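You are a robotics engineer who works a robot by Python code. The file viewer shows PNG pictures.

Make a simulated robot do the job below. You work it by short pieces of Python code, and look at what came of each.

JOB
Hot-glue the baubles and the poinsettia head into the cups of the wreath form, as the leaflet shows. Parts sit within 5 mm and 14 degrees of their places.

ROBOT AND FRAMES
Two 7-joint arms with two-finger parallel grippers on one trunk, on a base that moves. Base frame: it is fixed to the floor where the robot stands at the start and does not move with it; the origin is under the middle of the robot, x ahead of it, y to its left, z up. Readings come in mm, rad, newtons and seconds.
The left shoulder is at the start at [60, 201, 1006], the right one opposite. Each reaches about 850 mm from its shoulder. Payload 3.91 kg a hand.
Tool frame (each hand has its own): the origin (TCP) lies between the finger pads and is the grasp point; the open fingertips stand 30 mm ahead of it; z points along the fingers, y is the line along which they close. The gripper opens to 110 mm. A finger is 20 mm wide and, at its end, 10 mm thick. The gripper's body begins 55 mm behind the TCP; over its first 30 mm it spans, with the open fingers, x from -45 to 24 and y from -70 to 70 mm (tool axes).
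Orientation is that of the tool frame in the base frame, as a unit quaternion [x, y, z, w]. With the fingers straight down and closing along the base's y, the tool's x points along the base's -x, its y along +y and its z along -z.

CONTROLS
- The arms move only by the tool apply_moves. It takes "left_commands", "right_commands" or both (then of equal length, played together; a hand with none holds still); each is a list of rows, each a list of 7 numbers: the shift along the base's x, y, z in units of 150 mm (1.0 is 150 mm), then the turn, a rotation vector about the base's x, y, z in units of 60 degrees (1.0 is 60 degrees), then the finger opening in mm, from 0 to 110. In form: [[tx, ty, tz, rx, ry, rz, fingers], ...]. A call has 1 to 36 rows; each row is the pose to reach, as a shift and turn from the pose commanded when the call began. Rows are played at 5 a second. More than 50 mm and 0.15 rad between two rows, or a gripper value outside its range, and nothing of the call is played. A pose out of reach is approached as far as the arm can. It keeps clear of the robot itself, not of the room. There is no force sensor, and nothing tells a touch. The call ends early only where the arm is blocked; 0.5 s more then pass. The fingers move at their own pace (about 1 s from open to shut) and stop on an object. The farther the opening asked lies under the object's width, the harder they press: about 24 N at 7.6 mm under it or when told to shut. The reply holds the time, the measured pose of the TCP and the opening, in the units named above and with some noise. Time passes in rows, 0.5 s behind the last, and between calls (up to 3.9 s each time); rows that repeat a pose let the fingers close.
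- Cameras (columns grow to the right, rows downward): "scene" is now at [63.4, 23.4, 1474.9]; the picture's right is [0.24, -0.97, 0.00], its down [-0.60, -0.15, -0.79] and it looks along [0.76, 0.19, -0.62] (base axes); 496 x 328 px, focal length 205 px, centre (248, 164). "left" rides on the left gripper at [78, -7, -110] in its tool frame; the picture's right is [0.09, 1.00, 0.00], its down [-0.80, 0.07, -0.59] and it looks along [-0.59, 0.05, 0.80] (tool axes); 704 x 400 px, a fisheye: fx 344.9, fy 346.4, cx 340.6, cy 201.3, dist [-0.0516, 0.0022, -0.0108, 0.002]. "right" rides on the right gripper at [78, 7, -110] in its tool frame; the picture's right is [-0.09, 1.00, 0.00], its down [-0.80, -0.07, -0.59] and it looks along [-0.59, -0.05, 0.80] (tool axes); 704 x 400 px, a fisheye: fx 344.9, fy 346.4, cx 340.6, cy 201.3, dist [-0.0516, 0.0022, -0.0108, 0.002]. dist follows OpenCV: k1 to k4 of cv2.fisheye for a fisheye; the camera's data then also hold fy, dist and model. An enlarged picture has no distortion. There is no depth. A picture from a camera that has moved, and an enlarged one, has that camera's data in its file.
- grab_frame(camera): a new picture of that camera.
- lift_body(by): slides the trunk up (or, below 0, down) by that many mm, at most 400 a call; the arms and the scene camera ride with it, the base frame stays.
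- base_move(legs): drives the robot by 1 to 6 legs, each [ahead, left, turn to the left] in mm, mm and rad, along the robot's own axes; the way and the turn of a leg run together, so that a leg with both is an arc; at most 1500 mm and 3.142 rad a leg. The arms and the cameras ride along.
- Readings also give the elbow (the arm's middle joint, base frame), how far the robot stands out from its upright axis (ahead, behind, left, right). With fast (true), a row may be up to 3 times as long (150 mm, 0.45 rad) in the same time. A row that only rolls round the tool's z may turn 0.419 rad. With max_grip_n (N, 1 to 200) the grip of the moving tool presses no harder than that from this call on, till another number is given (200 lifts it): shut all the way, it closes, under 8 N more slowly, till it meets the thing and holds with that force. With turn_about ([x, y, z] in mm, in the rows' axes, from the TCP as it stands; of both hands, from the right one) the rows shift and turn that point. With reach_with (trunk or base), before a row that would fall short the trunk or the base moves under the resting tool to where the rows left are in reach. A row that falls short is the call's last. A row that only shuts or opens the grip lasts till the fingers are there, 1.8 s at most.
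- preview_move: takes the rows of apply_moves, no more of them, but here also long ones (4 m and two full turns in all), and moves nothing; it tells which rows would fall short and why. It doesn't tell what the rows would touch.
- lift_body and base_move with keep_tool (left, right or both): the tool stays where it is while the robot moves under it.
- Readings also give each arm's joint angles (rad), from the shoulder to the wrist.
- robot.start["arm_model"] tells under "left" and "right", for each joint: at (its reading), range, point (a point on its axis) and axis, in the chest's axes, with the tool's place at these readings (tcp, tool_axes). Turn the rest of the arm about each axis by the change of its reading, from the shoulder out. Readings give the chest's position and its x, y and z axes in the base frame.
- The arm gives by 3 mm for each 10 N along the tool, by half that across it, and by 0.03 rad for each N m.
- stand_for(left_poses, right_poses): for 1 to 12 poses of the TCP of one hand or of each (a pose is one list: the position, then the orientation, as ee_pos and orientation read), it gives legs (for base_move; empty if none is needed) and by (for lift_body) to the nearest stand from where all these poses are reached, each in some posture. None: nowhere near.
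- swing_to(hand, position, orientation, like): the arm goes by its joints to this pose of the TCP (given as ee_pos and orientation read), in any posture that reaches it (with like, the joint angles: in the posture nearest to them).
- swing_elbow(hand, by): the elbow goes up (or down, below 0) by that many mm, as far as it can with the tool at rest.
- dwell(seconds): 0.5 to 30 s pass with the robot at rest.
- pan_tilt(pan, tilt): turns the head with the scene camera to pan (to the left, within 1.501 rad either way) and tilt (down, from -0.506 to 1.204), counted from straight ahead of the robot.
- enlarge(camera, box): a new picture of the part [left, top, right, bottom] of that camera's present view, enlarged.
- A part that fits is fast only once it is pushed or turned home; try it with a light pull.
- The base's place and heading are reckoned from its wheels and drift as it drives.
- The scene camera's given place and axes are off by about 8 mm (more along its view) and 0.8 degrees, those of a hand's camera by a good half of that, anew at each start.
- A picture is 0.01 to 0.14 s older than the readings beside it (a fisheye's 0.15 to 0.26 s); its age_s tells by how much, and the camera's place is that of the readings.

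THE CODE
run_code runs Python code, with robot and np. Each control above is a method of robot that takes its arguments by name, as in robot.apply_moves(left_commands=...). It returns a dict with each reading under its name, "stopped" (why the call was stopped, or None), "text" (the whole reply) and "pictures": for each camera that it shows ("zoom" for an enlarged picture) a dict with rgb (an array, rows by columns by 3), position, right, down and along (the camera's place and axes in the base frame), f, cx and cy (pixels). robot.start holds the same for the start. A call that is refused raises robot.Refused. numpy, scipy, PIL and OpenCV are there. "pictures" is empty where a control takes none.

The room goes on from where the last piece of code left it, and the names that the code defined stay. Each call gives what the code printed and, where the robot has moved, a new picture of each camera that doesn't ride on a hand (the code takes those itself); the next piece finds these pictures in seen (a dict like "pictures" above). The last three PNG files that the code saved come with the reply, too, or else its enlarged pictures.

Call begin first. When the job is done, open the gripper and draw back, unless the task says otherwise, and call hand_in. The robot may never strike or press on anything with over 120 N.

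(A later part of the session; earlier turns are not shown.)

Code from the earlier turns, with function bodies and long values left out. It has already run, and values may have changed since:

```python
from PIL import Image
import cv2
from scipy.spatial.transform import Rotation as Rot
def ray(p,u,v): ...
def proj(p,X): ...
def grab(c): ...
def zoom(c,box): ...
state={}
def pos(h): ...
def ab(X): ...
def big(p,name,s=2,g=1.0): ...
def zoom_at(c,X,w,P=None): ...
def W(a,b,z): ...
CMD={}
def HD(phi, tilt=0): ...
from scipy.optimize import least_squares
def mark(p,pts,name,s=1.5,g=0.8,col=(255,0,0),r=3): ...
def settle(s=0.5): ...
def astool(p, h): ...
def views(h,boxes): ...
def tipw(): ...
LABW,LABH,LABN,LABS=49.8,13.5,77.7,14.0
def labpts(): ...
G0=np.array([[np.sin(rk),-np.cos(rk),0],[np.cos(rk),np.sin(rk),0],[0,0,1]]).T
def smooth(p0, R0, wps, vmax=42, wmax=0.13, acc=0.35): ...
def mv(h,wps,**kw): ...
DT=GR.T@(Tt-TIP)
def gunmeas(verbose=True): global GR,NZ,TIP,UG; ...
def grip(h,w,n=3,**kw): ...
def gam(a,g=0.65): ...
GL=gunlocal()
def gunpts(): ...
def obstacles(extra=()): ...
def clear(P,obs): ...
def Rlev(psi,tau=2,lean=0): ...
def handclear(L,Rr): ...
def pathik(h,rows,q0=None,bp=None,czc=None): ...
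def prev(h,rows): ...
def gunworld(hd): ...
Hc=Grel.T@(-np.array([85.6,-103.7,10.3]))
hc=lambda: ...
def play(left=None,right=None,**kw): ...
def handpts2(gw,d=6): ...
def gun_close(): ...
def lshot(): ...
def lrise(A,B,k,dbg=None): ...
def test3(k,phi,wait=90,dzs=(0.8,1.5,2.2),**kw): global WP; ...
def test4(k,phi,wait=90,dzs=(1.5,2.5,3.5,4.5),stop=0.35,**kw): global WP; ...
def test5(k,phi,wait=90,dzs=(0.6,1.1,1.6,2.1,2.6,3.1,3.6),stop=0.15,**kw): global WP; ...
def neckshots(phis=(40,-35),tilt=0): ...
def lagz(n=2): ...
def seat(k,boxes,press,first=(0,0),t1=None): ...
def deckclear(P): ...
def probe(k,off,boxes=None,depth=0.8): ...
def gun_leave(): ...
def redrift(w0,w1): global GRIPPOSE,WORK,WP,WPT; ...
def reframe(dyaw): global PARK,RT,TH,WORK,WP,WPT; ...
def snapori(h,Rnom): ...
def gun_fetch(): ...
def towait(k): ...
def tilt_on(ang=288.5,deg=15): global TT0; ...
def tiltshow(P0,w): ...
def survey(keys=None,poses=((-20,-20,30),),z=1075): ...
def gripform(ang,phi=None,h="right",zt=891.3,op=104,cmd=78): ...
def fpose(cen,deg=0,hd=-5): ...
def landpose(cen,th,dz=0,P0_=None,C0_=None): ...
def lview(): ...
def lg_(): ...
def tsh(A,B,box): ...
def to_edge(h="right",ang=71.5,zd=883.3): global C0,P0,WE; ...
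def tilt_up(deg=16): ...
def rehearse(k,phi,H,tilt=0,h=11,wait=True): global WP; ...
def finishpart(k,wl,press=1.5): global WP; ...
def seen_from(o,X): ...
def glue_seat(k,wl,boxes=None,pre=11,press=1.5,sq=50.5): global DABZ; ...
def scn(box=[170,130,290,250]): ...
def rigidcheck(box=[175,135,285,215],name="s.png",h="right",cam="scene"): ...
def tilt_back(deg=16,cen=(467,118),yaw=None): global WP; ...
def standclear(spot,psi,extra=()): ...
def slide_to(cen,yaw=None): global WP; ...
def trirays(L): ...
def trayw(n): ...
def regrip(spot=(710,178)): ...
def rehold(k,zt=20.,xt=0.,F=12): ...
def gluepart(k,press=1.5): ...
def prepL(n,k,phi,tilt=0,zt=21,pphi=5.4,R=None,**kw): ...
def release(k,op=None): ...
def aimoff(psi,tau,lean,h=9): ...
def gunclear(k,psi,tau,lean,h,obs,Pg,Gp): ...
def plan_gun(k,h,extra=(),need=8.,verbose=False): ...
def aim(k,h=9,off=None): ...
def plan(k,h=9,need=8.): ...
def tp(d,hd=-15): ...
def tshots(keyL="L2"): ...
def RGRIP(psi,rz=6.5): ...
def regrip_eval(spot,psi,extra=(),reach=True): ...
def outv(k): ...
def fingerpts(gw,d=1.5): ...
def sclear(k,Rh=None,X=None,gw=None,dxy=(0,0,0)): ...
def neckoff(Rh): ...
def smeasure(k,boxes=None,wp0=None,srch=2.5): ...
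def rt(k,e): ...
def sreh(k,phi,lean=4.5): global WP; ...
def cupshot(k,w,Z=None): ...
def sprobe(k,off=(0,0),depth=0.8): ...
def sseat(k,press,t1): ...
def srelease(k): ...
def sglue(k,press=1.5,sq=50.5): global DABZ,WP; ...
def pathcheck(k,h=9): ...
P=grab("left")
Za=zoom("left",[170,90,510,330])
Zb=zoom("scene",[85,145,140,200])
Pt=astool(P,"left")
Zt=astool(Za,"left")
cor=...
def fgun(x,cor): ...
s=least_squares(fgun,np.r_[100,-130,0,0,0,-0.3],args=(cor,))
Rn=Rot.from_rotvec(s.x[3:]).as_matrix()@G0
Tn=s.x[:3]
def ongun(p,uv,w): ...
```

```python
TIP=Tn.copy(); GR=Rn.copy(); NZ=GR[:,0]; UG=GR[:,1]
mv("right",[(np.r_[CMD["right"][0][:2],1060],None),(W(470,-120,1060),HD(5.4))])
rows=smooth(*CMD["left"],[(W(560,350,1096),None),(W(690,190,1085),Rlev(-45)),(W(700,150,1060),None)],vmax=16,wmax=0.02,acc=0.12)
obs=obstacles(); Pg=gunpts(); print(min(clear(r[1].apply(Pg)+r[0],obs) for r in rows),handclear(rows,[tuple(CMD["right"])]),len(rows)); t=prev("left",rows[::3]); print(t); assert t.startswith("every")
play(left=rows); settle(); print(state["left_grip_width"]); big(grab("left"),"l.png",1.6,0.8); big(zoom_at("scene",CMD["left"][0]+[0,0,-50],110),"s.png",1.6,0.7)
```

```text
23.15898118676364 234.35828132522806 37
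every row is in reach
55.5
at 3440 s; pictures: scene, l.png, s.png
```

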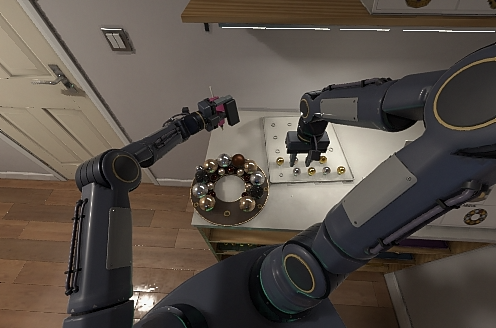

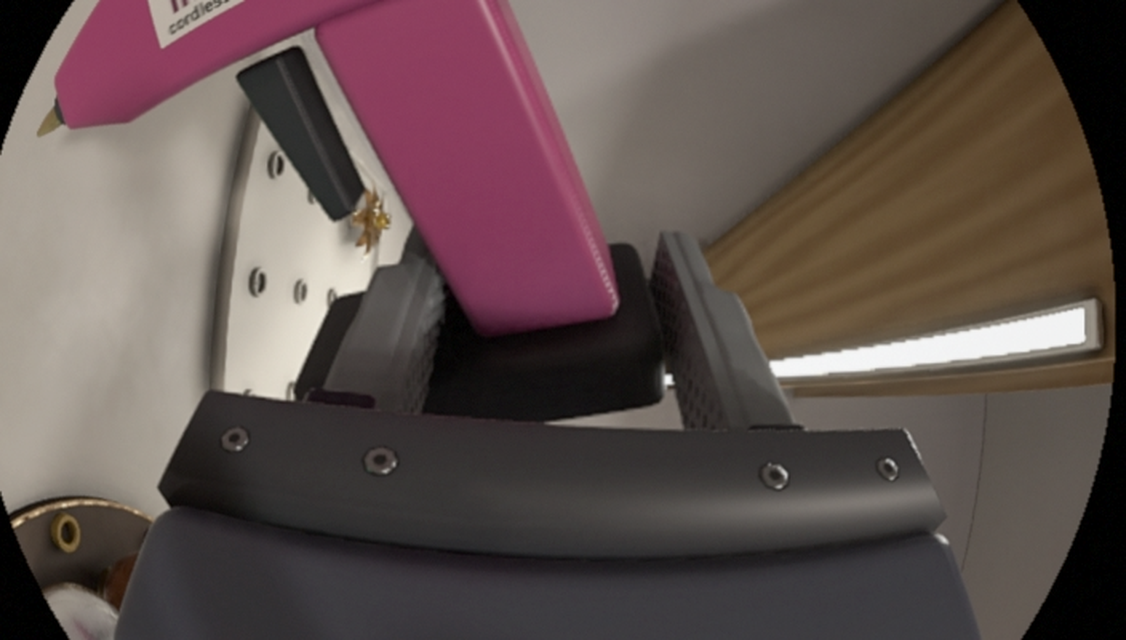

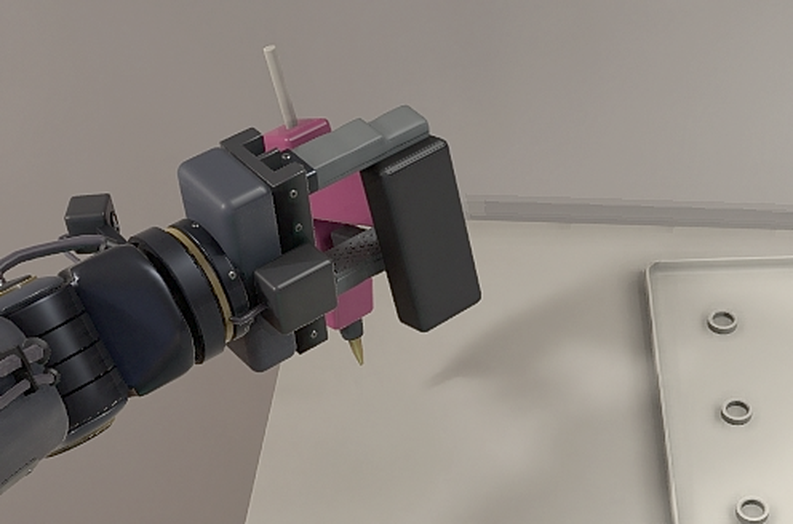

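```python
ims=[]
for g_ in (51,47.8,44.6):
    w=grip("left",g_,3,max_grip_n=200); settle(); print(g_,w,state["left_grip_width"]); ims.append(gam(grab("left")["rgb"],0.75))
Image.fromarray(np.vstack(ims)).save("l.png"); big(zoom_at("scene",CMD["left"][0]+[0,0,-30],90),"s.png",1.6,0.7)
```

```text
51 55.5 55.5
47.8 55.4 55.3
44.6 55.3 55.3
at 3444 s; pictures: scene, l.png, s.png
```

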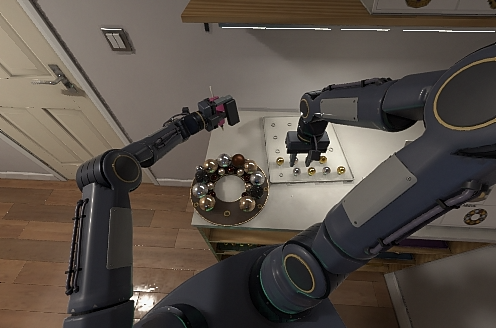

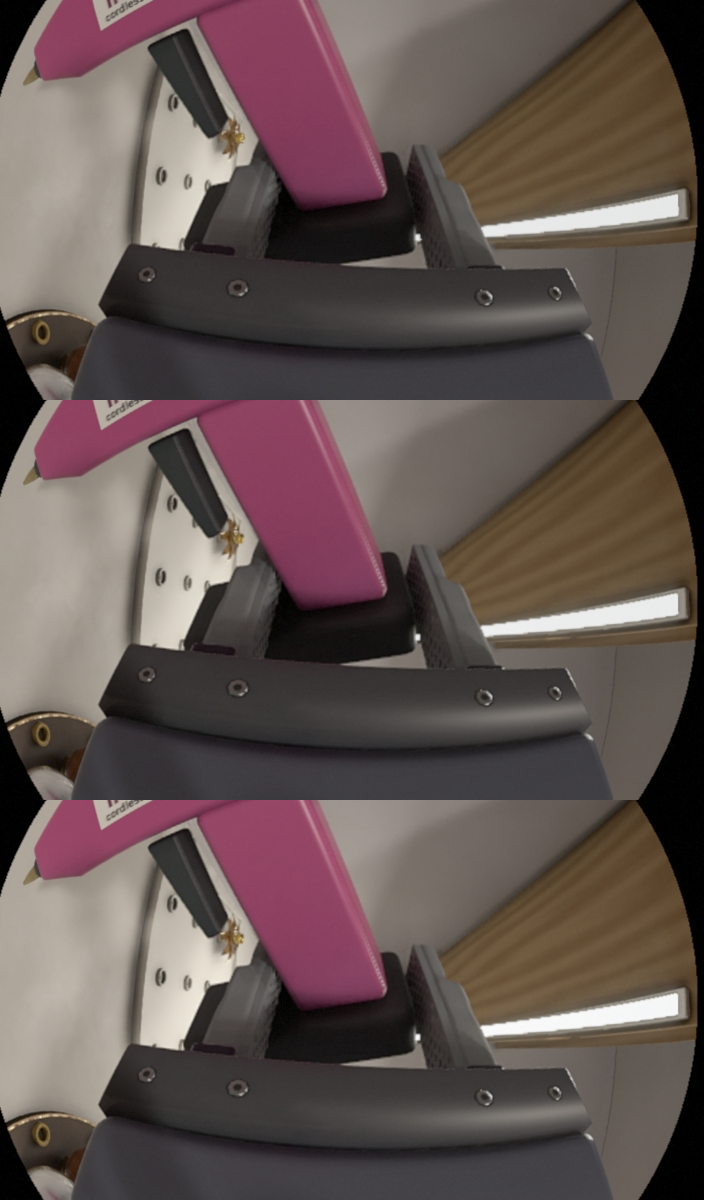

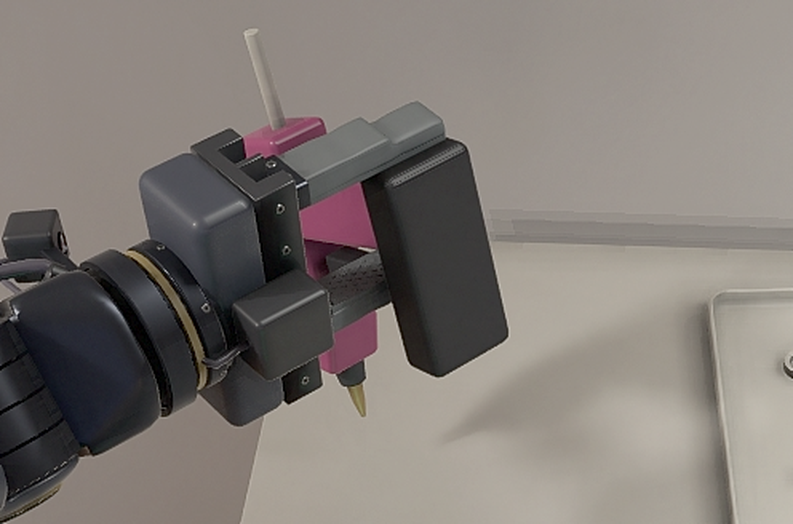

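```python
Ru=Rot.from_matrix(gunworld(45)@GR.T)
rows=smooth(*CMD["left"],[(W(705,160,1040),Rot.from_rotvec((Ru*CMD["left"][1].inv()).as_rotvec()*0.4)*CMD["left"][1]),(W(705,165,1000),Ru),(W(705,165,955),None)],vmax=10,wmax=0.05,acc=0.15)
obs=obstacles(); Pg=np.vstack([GL@GR.T+TIP,handpts2(56)]); print(min(clear(r[1].apply(Pg)+r[0],obs) for r in rows),len(rows)); t=prev("left",rows[::2]+[rows[-1]]); print(t); assert t.startswith("every")
play(left=rows); settle(); print(state["left_grip_width"],state["left_joint angles"]); big(grab("left"),"l.png",1.2,0.8)
S=zoom_at("scene",CMD["left"][0]+[0,0,30],130); Gw=Ru.apply(GL@GR.T+TIP)+CMD["left"][0]; mark(S,list(Gw[::3]),"s.png",2,0.7,r=1)
```

```text
23.34680747581399 48
every row is in reach
55.0 [-0.253, 1.785, 0.087, 0.384, -1.696, -0.963, -2.433]
at 3455 s; pictures: scene, l.png, s.png
```

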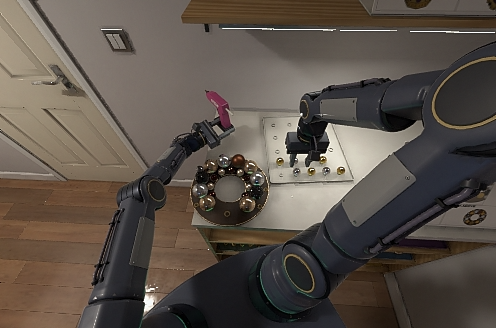

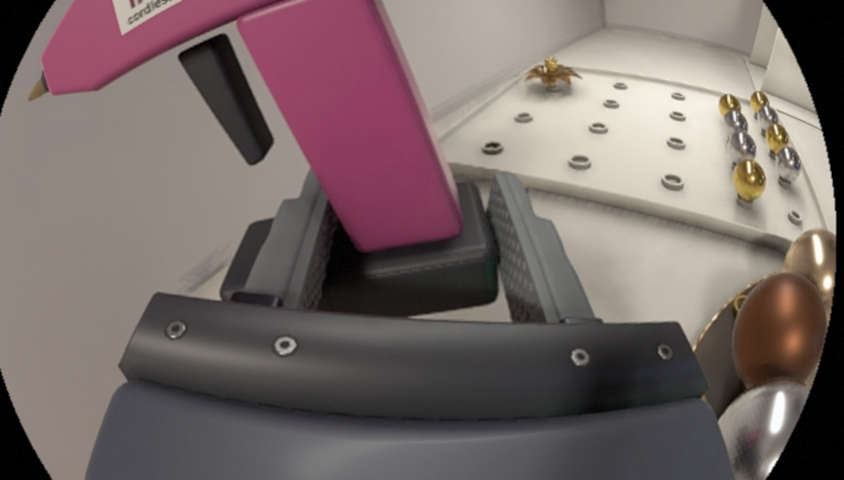

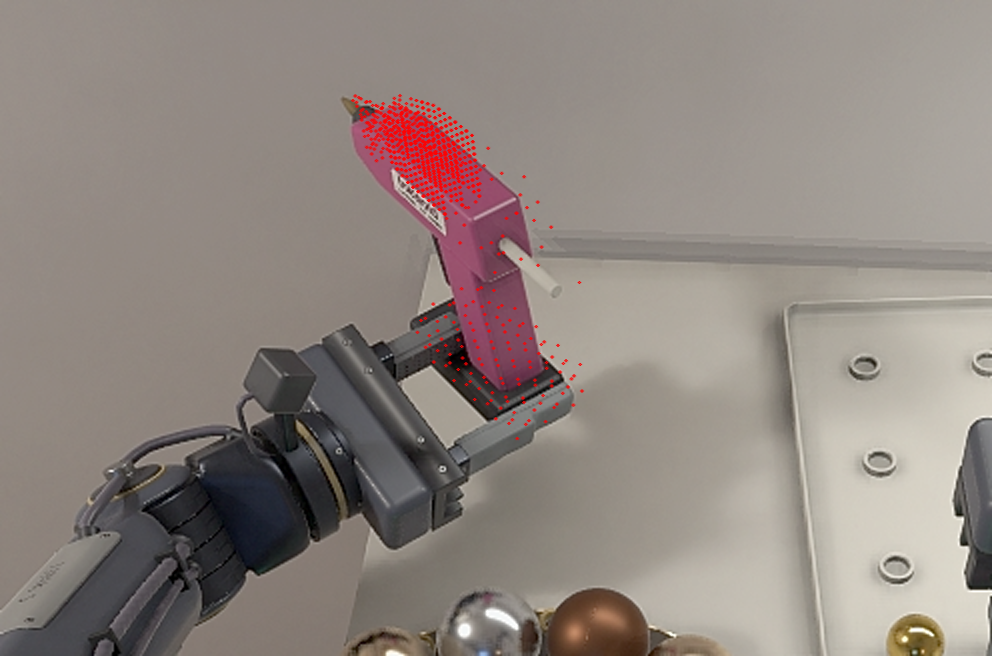

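```python
rows=smooth(*CMD["left"],[(W(705,167,928),None)],vmax=6); print(min(clear(r[1].apply(Pg)+r[0],obs) for r in rows),prev("left",rows)); 
Pw=rows[-1][1].apply(Pg)+rows[-1][0]; print("lowest",Pw[:,2].min(),"balls",(np.linalg.norm(Pw[:,None]-obs[0][None],axis=2)-obs[1]).min())
play(left=rows); settle()
def gw_(X): return CMD["left"][0]+CMD["left"][1].apply(GR@np.array(X,float)+TIP)
Rb=HD(45,30); Xb=gw_([-112,4,0]); print(ab(Xb))
rr=smooth(*CMD["right"],[(W(560,20,1110),HD(30,15)),(Xb-Rb.apply([0,0,85]),Rb)],vmax=25)
o=pathik("right",rr[::3]+[rr[-1]]); print([x[2][1:] for x in o[-2:]],prev("right",rr+[(Xb-Rb.apply([0,0,40]),Rb),(Xb,Rb),(Xb-[0,0,35],Rb)]))
```

```text
0.18897047338862194 every row is in reach
lowest 873.6889704733886 balls 18.16133518277848
[ 739.552  178.973 1026.27 ]
[[array([ 388.,  -88., 1388.]), array([ 631.,   73., 1279.])], [array([ 392.,  -86., 1384.]), array([ 637.,   77., 1277.])]] every row is in reach
at 3457 s; pictures: scene
```

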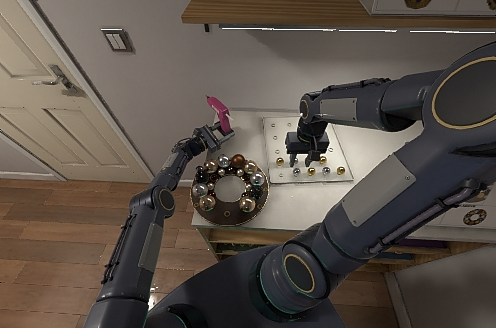

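```python
play(right=[(p,r,75) for p,r in rr]); settle()
Z=views("right",[[170,0,510,340]])[0]
box=[gw_([n,u,w]) for n in (-62,-100,-162) for u in (-19.5,19.5) for w in (-15.5,15.5)]+[gw_([0,0,0]),gw_([-205,0,0])]
mark(Z,box,"r.png",1.5,0.7,r=3)
```

```text
at 3462 s; pictures: scene, r.png
```

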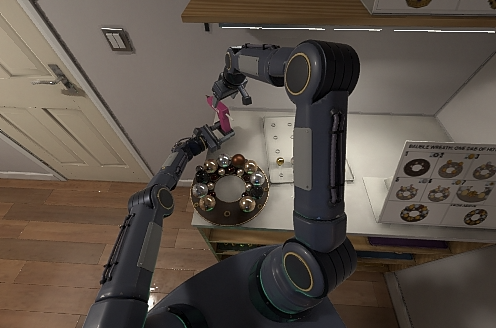

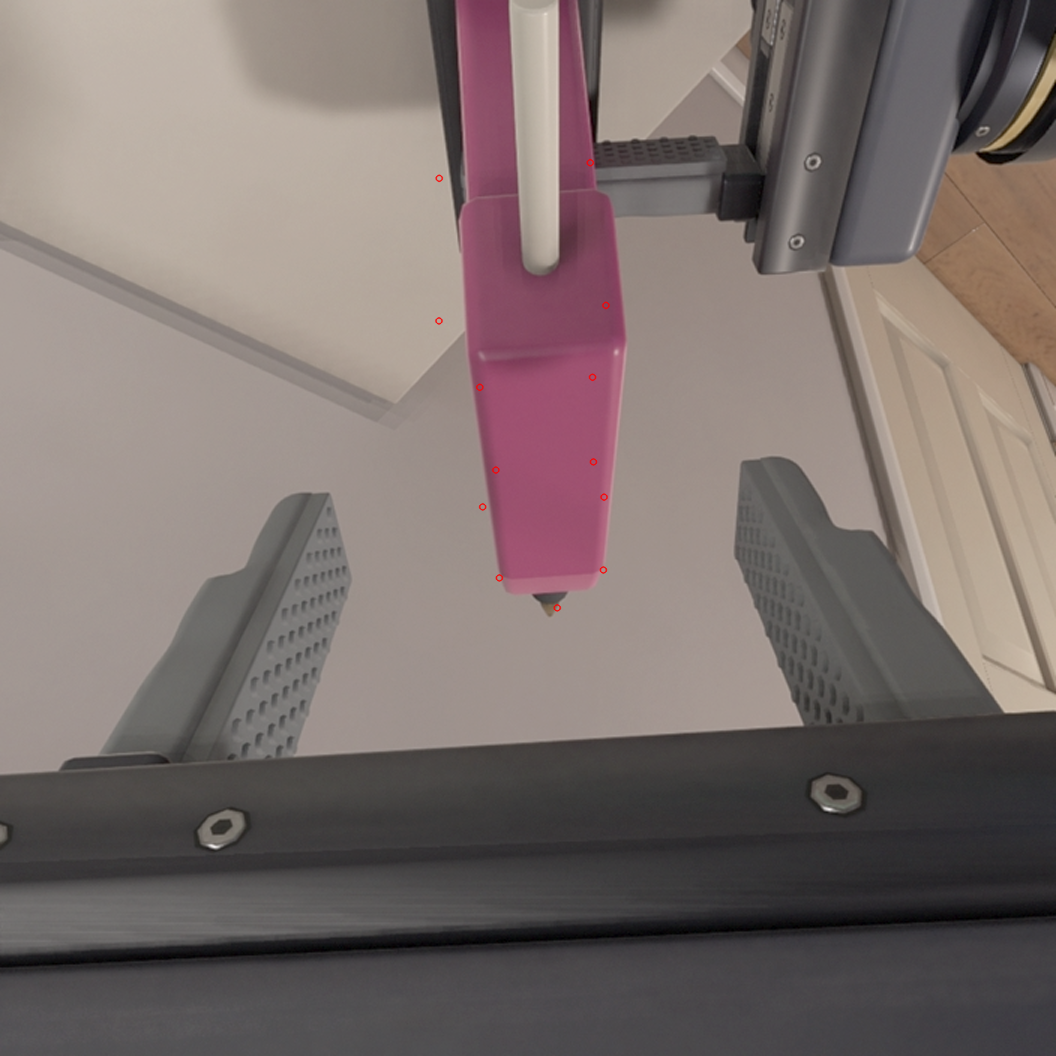

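```python
Pl=views("left",[None])[0]
print(labpts(),LABS)
def corsR(nr,hu,hw): return [(Z,(460,196),[nr,-hu,hw]),(Z,(612,190),[nr,-hu,-hw]),(Z,(470,360),[nr,hu,hw]),(Z,(628,352),[nr,hu,-hw]),(Z,(549,617),[0,0,0]),(Z,(500,578),[-62,hu,hw]),(Z,(605,570),[-62,hu,-hw]),(Z,(540,264),[nr,0,0])]
R0w=CMD["left"][1].as_matrix()@GR; t0w=gw_([0,0,0])
def f2(x):
    R=Rot.from_rotvec(x[3:6]).as_matrix()@R0w; t=t0w+x[:3]
    r=[(np.array(proj(p,R@np.array(X,float)+t))-np.array(uv)/1.5) for p,uv,X in corsR(*x[6:9])]
    r+=[(np.array(proj(Pl,R@np.array(X,float)+t))-uv)*1.0 for uv,X in [((23.8,84.0),[0,0,0]),((102.5,29.4),labpts()[3]-DT)]]
    return np.concatenate(r+[(x[6:9]-[-162,19.5,15.5])*[0.5,1,2]])
s2=least_squares(f2,np.r_[np.zeros(6),-162,19.5,15.5]); print(s2.x.round(2),s2.fun.round(1))
Rgw=Rot.from_rotvec(s2.x[3:6]).as_matrix()@R0w; tgw=t0w+s2.x[:3]; print("n",ab(Rgw[:,0]).round(3),"u",ab(Rgw[:,1]).round(3),"tip",ab(tgw),"grip pt",ab(Rgw@[-112,4,0]+tgw))
Pr=views("right",[None])[0]; big(Pr,"r.png",1.5,0.7)
```

```text
[[ -77.7     6.75  -14.  ]
 [-127.5     6.75  -14.  ]
 [-127.5    -6.75  -14.  ]
 [ -77.7    -6.75  -14.  ]] 14.0
[   2.03    0.28   -0.51   -0.01   -0.     -0.04 -156.03   21.4    15.53] [ 2.2  2.1 -1.3 -0.3 -2.4 -2.3  0.8 -3.8  1.5 -6.7  0.4  3.9  0.   5.2  1.2  3.2  3.3 -0.3  0.5  0.7  3.   1.9  0.1]
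n [ 0.735  0.678 -0.013] u [0.008 0.01  1.   ] tip [ 820.501  257.109 1021.758] grip pt [ 738.22   181.212 1027.178]
at 3462 s; pictures: r.png
```

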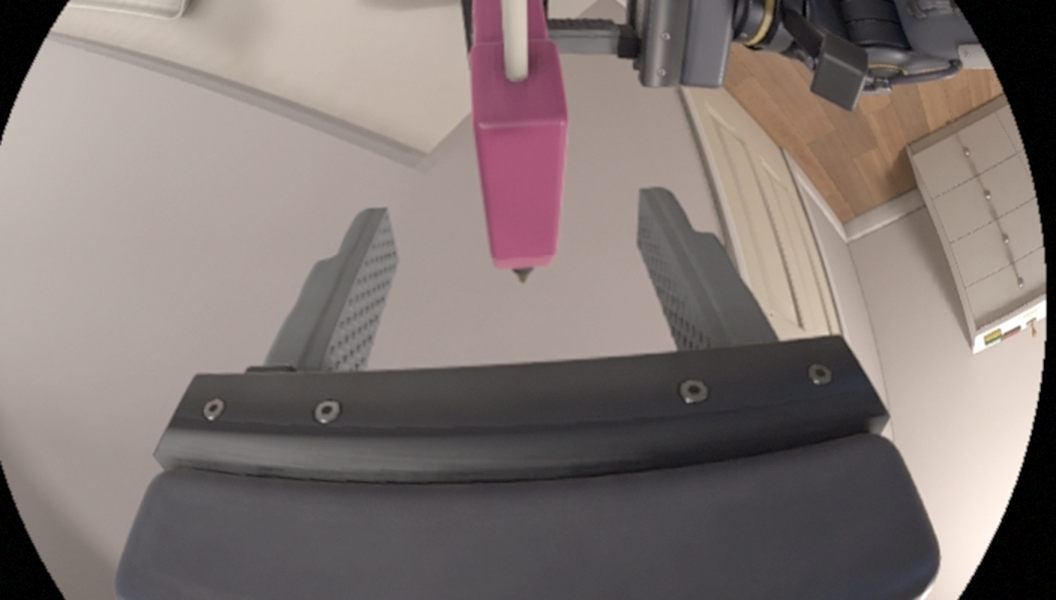

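```python
Rb=HD(42.7,30); Xb=Rgw@[-108,4,0]+tgw
mv("right",[(Xb-Rb.apply([0,0,70]),Rb),(Xb,Rb)],vmax=8,acc=0.25); settle()
Z=views("right",[[170,0,510,340]])[0]; c=CMD["right"][0]
pts=[c+Rb.apply([x,y,z]) for (x,z) in [(0,0),(0,20)] for y in (-15.5,0,15.5)]+[Rgw@np.array([n,u,w])+tgw for n in (-100,-130,-156) for u in (21,) for w in (-15.5,15.5)]
mark(Z,pts,"r.png",1.3,0.7,r=3); big(views("left",[None])[0],"l.png",1.2,0.7)
```

```text
at 3466 s; pictures: scene, r.png, l.png
```

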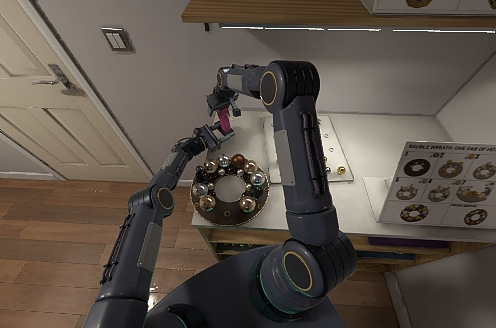

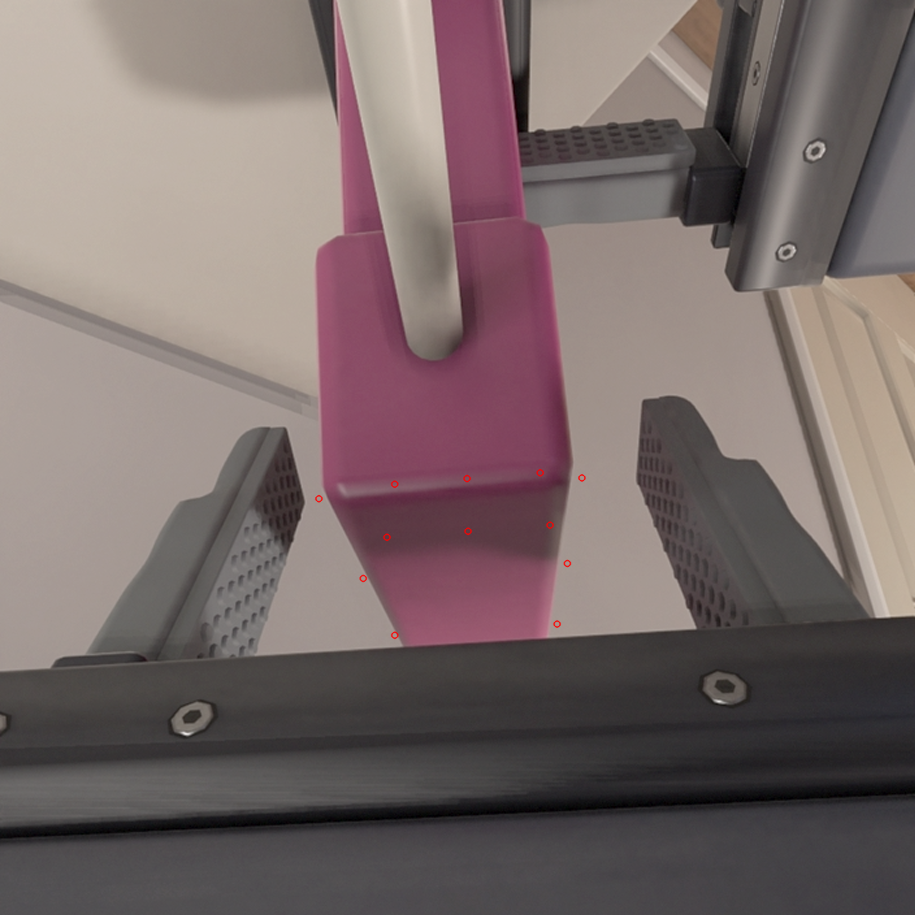

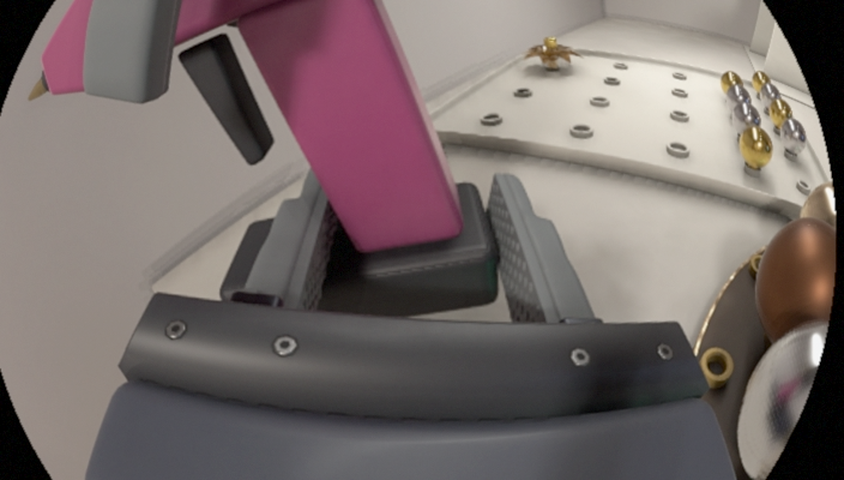

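```python
grip("right",36,4,max_grip_n=200); w=grip("right",15,4); settle(); print("right",w,ab(pos("right")-CMD["right"][0]).round(1),ab(pos("left")-CMD["left"][0]).round(1)); assert 25<w<33
Ru=CMD["left"][1]; c=CMD["left"][0]; back=Ru.apply([0,0,-1.])
rows=smooth(*CMD["left"],[(c+back*20+[0,0,6],None),(c+back*50+[0,0,22],None)],vmax=6); Ph=np.vstack([handpts2(85),fingerpts(85,3)])
cl=min((np.linalg.norm((r[1].apply(Ph)+r[0])[:,None]-obs[0][None],axis=2)-obs[1]).min() for r in rows); print("clear",cl,prev("left",rows)); assert cl>12
for g_ in (58,64,72,82): grip("left",g_,2)
settle(); big(views("left",[None])[0],"l.png",1.2,0.7); big(views("right",[[170,0,510,340]])[0],"r.png",1,0.7); print(state["right_grip_width"],ab(pos("right")-CMD["right"][0]).round(1))
```

```text
right 31.9 [-2.5  0.1 -0.5] [ 0.5  1.2 -0.6]
clear 12.302075545247064 every row is in reach
31.9 [-3.1  0.3 -2. ]
at 3474 s; pictures: scene, l.png, r.png
```

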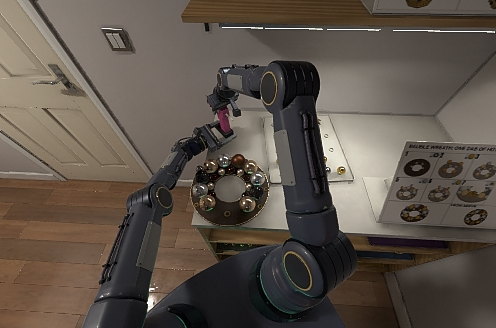

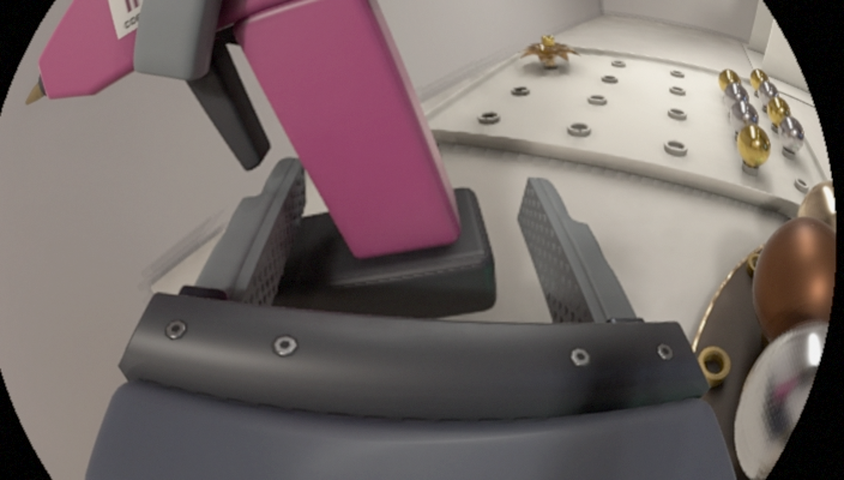

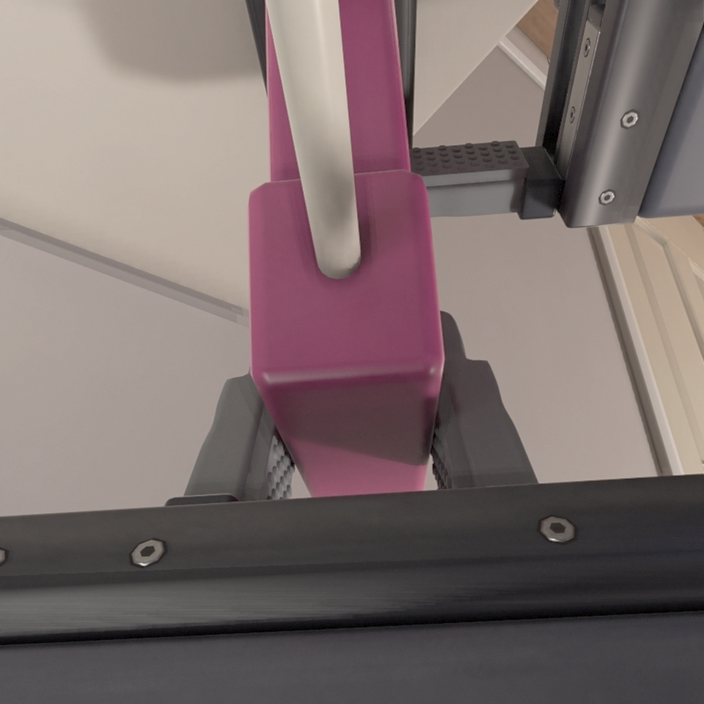

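```python
play(left=[(p,r,90) for p,r in rows]); settle()
cR=CMD["right"][0].copy(); mv("right",[(cR-[0,0,27],None)],vmax=4); settle()
Pl=views("left",[None])[0]; Xf=Rgw@[-140,-105,-22]+tgw-[0,0,30]; u,v=proj(Pl,Xf); print(u,v); bx=[int(u-45),int(v-60),int(u+45),int(v+30)]
def lgray(): return cv2.cvtColor(views("left",[bx])[0]["rgb"],cv2.COLOR_RGB2GRAY).astype(np.float32)
A0=lgray(); big(Pl,"l.png",1.2,0.7); Image.fromarray(A0.astype(np.uint8)).save("a.png")
```

```text
358.69589481047376 239.86990952808665
at 3482 s; pictures: scene, l.png, a.png
```

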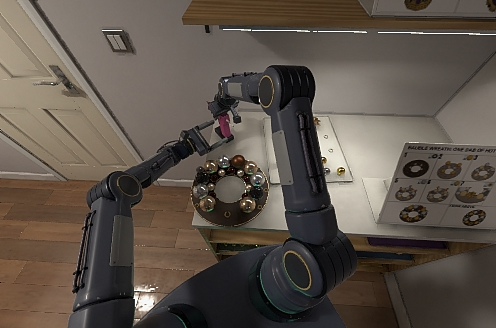

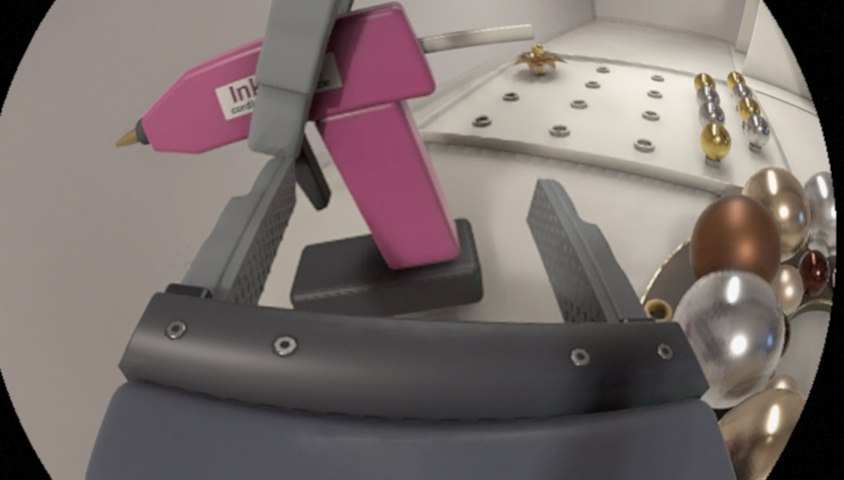

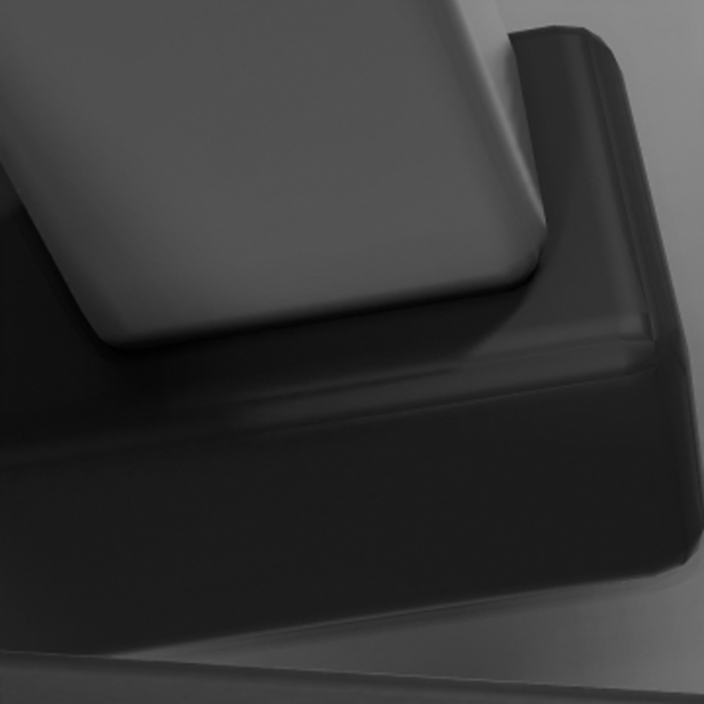

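```python
def msh(A,B,box,m=110):
    l,t,r,b=box; T=A[t:b,l:r]; l0,t0=max(0,l-m),max(0,t-m); S=B[t0:b+m,l0:r+m]; mm=cv2.matchTemplate(S,T,cv2.TM_CCOEFF_NORMED); _,mx,_,lo=cv2.minMaxLoc(mm); return np.array([lo[0]+l0-l,lo[1]+t0-t]),round(mx,2)
prevs=np.zeros(2); still=0
for dz in range(29,46,2):
    mv("right",[(cR-[0,0,dz],None)],vmax=2); settle(); s,mx=msh(A0,lgray(),(80,170,580,380),130); lag=(pos("right")-CMD["right"][0])[2]; print(dz,s,mx,round(lag,1))
    if np.linalg.norm(s-prevs)<7 and dz>31: break
    prevs=s
Image.fromarray(lgray().astype(np.uint8)).save("a.png")
```

```text
29 [ 3 21] 1.0 0.6
31 [ 9 34] 0.99 -1.0
33 [15 58] 0.98 1.2
35 [18 75] 0.97 -0.5
37 [20 92] 0.96 0.4
39 [ 21 109] 0.96 0.3
41 [ 22 121] 0.95 0.3
LAG right [-3.43  -0.191  2.173]
43 [ 22 121] 0.95 2.2
at 3492 s; pictures: scene, a.png
```

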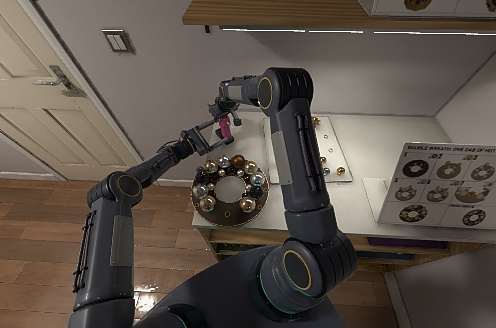

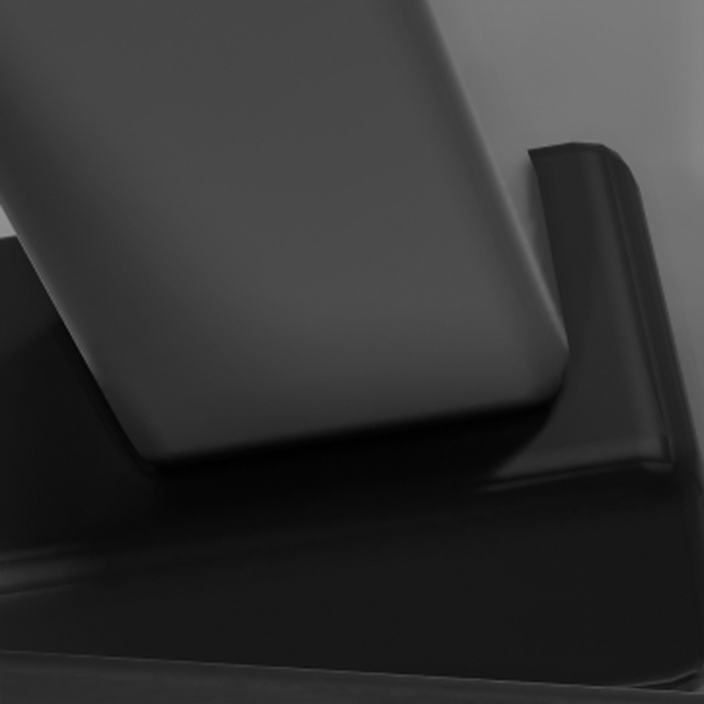

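```python
mv("right",[(cR-[0,0,41.3],None)],vmax=2)
for g_ in (29,32.2,36,44,60): grip("right",g_,2)
settle(); print(msh(A0,lgray(),(80,170,580,380),130))
c=CMD["right"][0]; mv("right",[(c-Rb.apply([0,0,85]),None)],vmax=12,acc=0.25); mv("right",[(W(560,20,1090),HD(30,15)),(W(470,-120,1060),HD(5.4))],vmax=30); settle()
big(views("left",[None])[0],"l.png",1.2,0.7)
```

```text
LAG right [ 2.439 -3.906 -0.327]
(array([39, 98]), 0.96)
at 3506 s; pictures: scene, l.png
```

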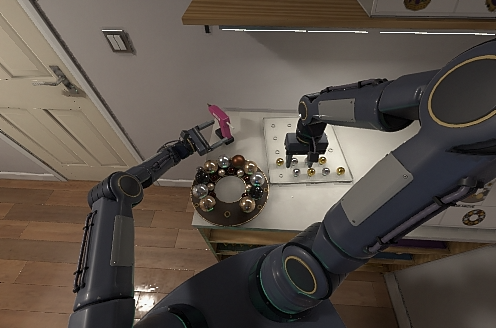

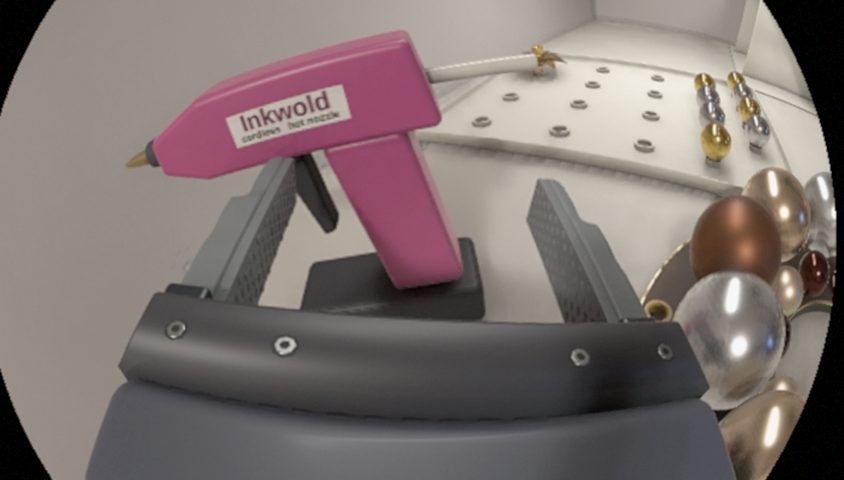

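```python
p=gunmeas(); print(hc()); Rl=CMD["left"][1]; n=ab(Rl.apply(NZ)); print("n",n,"u",ab(Rl.apply(UG)),"Hc",ab(CMD["left"][0]+Rl.apply(hc())),"tip",ab(tipw()))
hd=np.degrees(np.arctan2(n[1],n[0]))+1.5; Xh=CMD["left"][0]+Rl.apply(hc()); print(hd)
for dh in (0,2,4):
    Rg=RGRIP(hd-90+dh,8.5); pg=Xh-Rg.apply([-3,0.3,4]); print(dh,ab(pg),prev("left",smooth(*CMD["left"],[(pg-Rg.apply([0,0,58]),Rg),(pg,Rg)],vmax=20)+[(pg+W(2,0,0),Rg)])[:200])
```

```text
gun tip [  -9.816 -149.005   61.179] rot [ -3.3  -1.9 -26.9] res 0.20 w 90.2
[-16.305 -15.87   52.679]
n [ 0.773  0.634 -0.015] u [ 0.037 -0.021  0.999] Hc [721.429 178.487 938.907] tip [820.015 256.964 983.195]
40.86100972669836
0 [719.729 182.305 941.668] left hand would fall short: row 8, 9, 10, 11 (row 8: joint 4 at its end (1 is at the shoulder); short by 10.0 mm and 0.0 rad; the last pose is in reach with the trunk moved by -100.0 mm; with reach_wi
2 [719.597 182.244 941.668] left hand would fall short: row 9, 10, 11 (row 9: joint 4 at its end (1 is at the shoulder); short by 10.0 mm and 0.0 rad; the last pose is in reach with the trunk moved by -50.0 mm; with reach_with t
4 [719.467 182.177 941.668] left hand would fall short: row 10, 11 (row 10: joint 4 at its end (1 is at the shoulder); short by 5.0 mm and 0.0 rad; the last pose is in reach with the trunk moved by -50.0 mm; with reach_with the
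at 3506 s; pictures: scene, 4689_zoom.png
```

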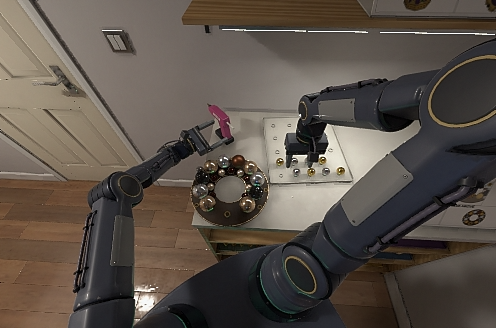

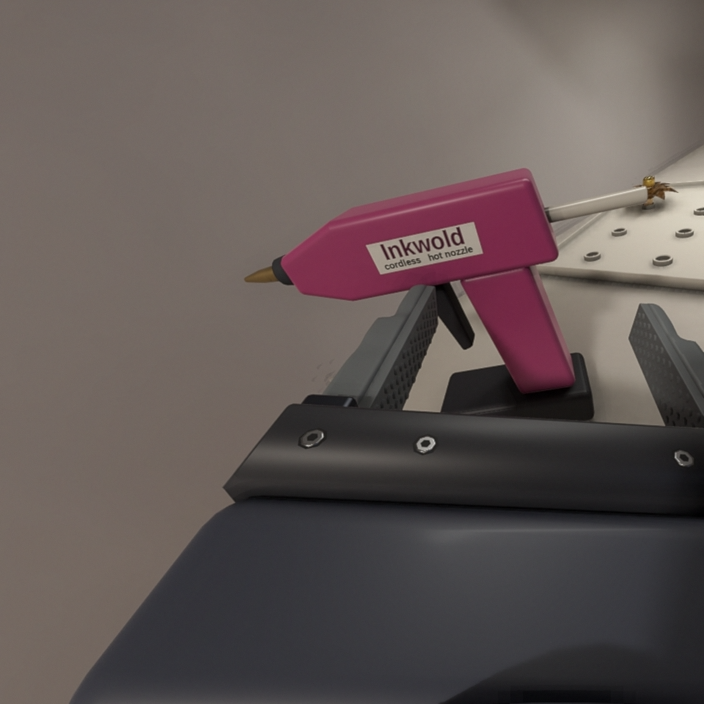

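```python
c=CMD["left"][0]; rows=smooth(*CMD["left"],[(c+back*25+[0,0,22],None)],vmax=8)
cl=min((np.linalg.norm((r[1].apply(Ph)+r[0])[:,None]-obs[0][None],axis=2)-obs[1]).min() for r in rows); print(cl); assert cl>10; play(left=rows)
Xg2=cR-[0,0,41.3]; Rb2=HD(42,30)
rr=smooth(*CMD["right"],[(W(560,20,1090),HD(30,15)),(Xg2-Rb2.apply([0,0,85]),Rb2)],vmax=30); play(right=[(p,r,70) for p,r in rr])
mv("right",[(Xg2,Rb2)],vmax=9,acc=0.25); settle(); big(views("right",[[170,0,510,340]])[0],"r.png",1,0.7)
```

```text
14.566974060922583
at 3514 s; pictures: scene, r.png
```

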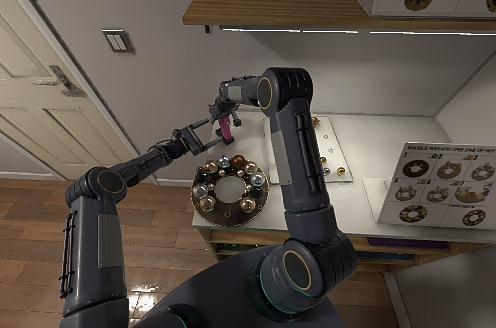

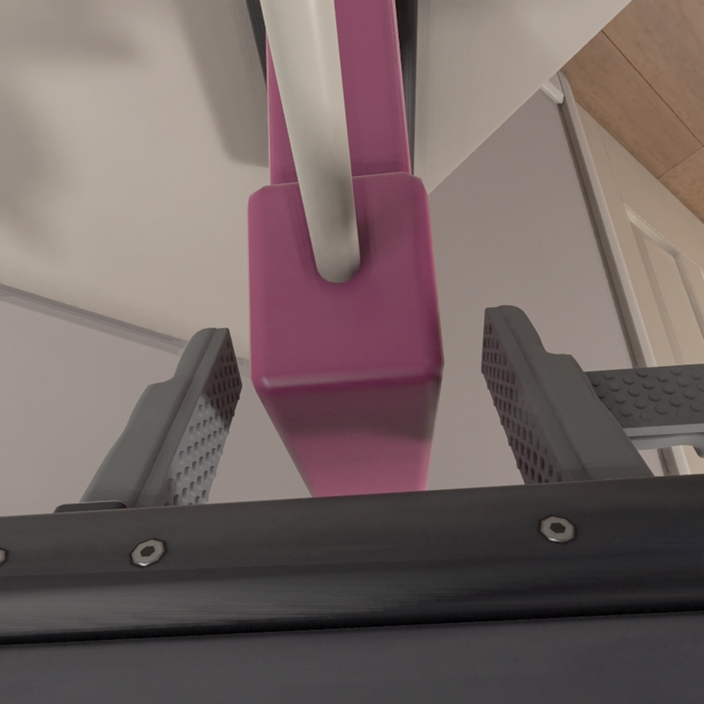

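```python
c=CMD["left"][0]; rows=smooth(*CMD["left"],[(c+back*35+[0,0,20],None)],vmax=8)
cl=min((np.linalg.norm((r[1].apply(Ph)+r[0])[:,None]-obs[0][None],axis=2)-obs[1]).min() for r in rows); print(cl); assert cl>10; play(left=rows)
grip("right",36,3); w=grip("right",15,4); print(w); assert 28<w<34
Rb3=HD(46,30); Xg3=Xg2+W(-12,-2,0)
mv("right",[(Xg2+[0,0,4],None),(Xg3+[0,0,4],Rb3)],vmax=3,wmax=0.02); mv("right",[(Xg3+[0,0,-0.3],None)],vmax=1.2); settle()
for g_ in (29,32.2,36,44,60): grip("right",g_,2)
c=CMD["right"][0]; mv("right",[(c-Rb3.apply([0,0,85]),None)],vmax=12,acc=0.25); mv("right",[(W(560,20,1090),HD(30,15)),(W(470,-120,1060),HD(5.4))],vmax=30); settle()
Xh2=Xh+W(-12,-2,0); Rg=RGRIP(45-90,8.5); pg=Xh2-Rg.apply([-3,0.3,4])
rows=smooth(*CMD["left"],[(pg-Rg.apply([0,0,85])+[0,0,35],Rg),(pg-Rg.apply([0,0,62]),Rg)],vmax=10,wmax=0.06)
cl=min((np.linalg.norm((r[1].apply(Ph)+r[0])[:,None]-obs[0][None],axis=2)-obs[1]).min() for r in rows); t_=prev("left",rows+[(pg,Rg)]); print(cl,t_[:150]); assert cl>8 and t_.startswith("every")
play(left=[(a_,b_,72) for a_,b_ in rows]); settle(); p=gunmeas(); print(hc(),ab(CMD["left"][1].apply(NZ))); big(p,"l.png",0.8,0.8)
```

```text
23.027524441948636
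31.7
23.296866285989992 every row is in reach
 gun tip [  79.6   -108.382   57.561] rot [ 8.7 -2.8  9.3] res 0.44 w 72.2
[-4.811 -5.687 70.516] [0.605 0.796 0.02 ]
at 3538 s; pictures: scene, l.png
```

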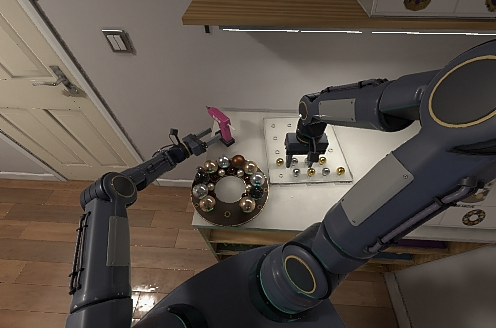

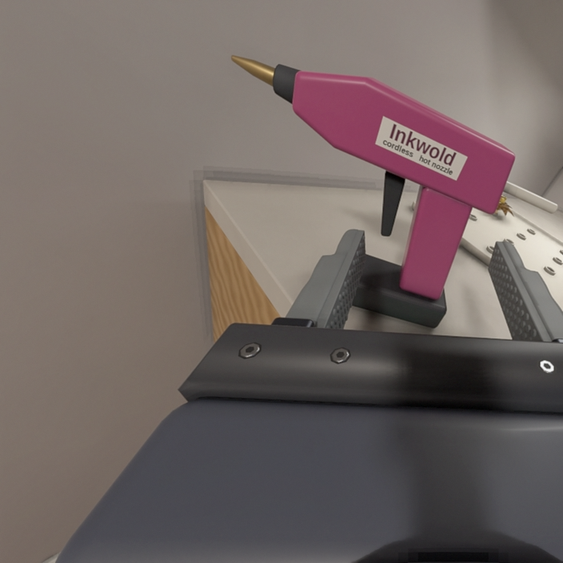

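```python
grip("left",84,2)
for zt in (50,30):
    e=hc()-[-3,0.3,zt]; assert np.linalg.norm(e[:2])<8,e
    mv("left",[(CMD["left"][0]+Rg.apply(e),Rg)],vmax=7); settle(); p_=gunmeas(); n=ab(CMD["left"][1].apply(NZ)); print(hc(),ab(CMD["left"][0]),np.degrees(np.arctan2(n[1],n[0])))
big(p_,"l.png",0.8,0.8)
```

```text
gun tip [  82.004 -101.785   38.762] rot [ 7.5 -1.8  9.3] res 0.52 w 83.9
[-2.295  1.112 50.801] [681.755 213.137 938.095] 51.832120231381616
 gun tip [  81.463 -102.683   20.242] rot [ 6.6 -2.   9.3] res 0.55 w 83.9
[-2.896  0.37  30.386] [696.071 198.036 939.016] 50.94710803178587
at 3542 s; pictures: scene, l.png
```

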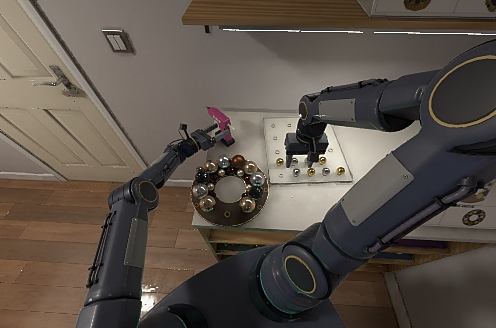

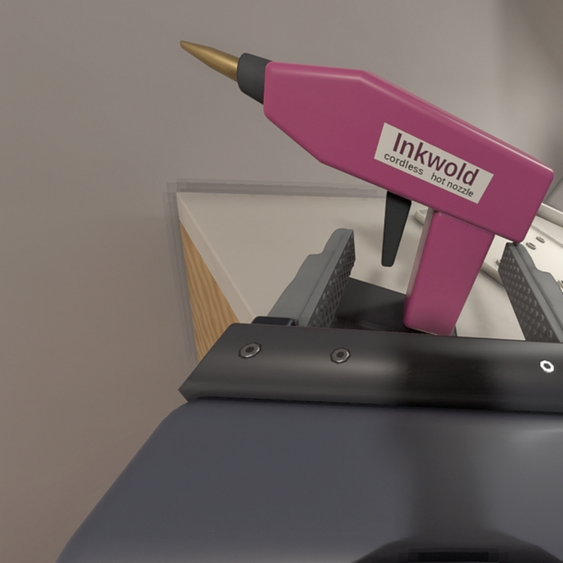

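```python
def gun_align(tg=(-3,0.3,4),rx=2.2,rz=8.0):
    n=ab(CMD["left"][1].apply(NZ)); hd=np.degrees(np.arctan2(n[1],n[0]))-rx+0.6; Rg=RGRIP(hd-90,rz); Xh=CMD["left"][0]+CMD["left"][1].apply(hc()); print(" heading",hd,"turn",np.degrees((Rg*CMD["left"][1].inv()).magnitude()))
    mv("left",[(Xh-Rg.apply([hc()[0],0,hc()[2]]),Rg)],vmax=4,wmax=0.03); settle(); gunmeas()
    for it in range(4):
        e=hc()-tg; print(" hc",hc())
        if abs(e[0])<0.8 and abs(e[1])<1.2 and abs(e[2])<1.5: break
        assert np.linalg.norm(e)<30; mv("left",[(CMD["left"][0]+Rg.apply(e),Rg)],vmax=4); settle(); gunmeas(False)
    return hd
hd=gun_align(); gunmeas(); grip("left",70,2); gun_close(); print(ab(CMD["left"][0])); big(gunmeas(False),"l.png",0.8,0.8)
```

```text
heading 49.34710803178587 turn 4.375754598018174
 gun tip [  80.759 -103.315   31.758] rot [ 2.1 -4.1  9.1] res 0.70 w 83.9
 hc [-3.056  0.668 30.381]
 hc [-2.51   1.295  4.546]
 gun tip [  81.093 -102.788    8.406] rot [ 0.5 -3.6  9. ] res 0.87 w 83.9
 gun tip [  81.604 -107.097    4.983] rot [ 1.7 -3.1  8.8] res 0.86 w 56.0
[-1.619 -2.634  4.16 ]
[713.964 178.659 939.196]
at 3552 s; pictures: scene, l.png
```

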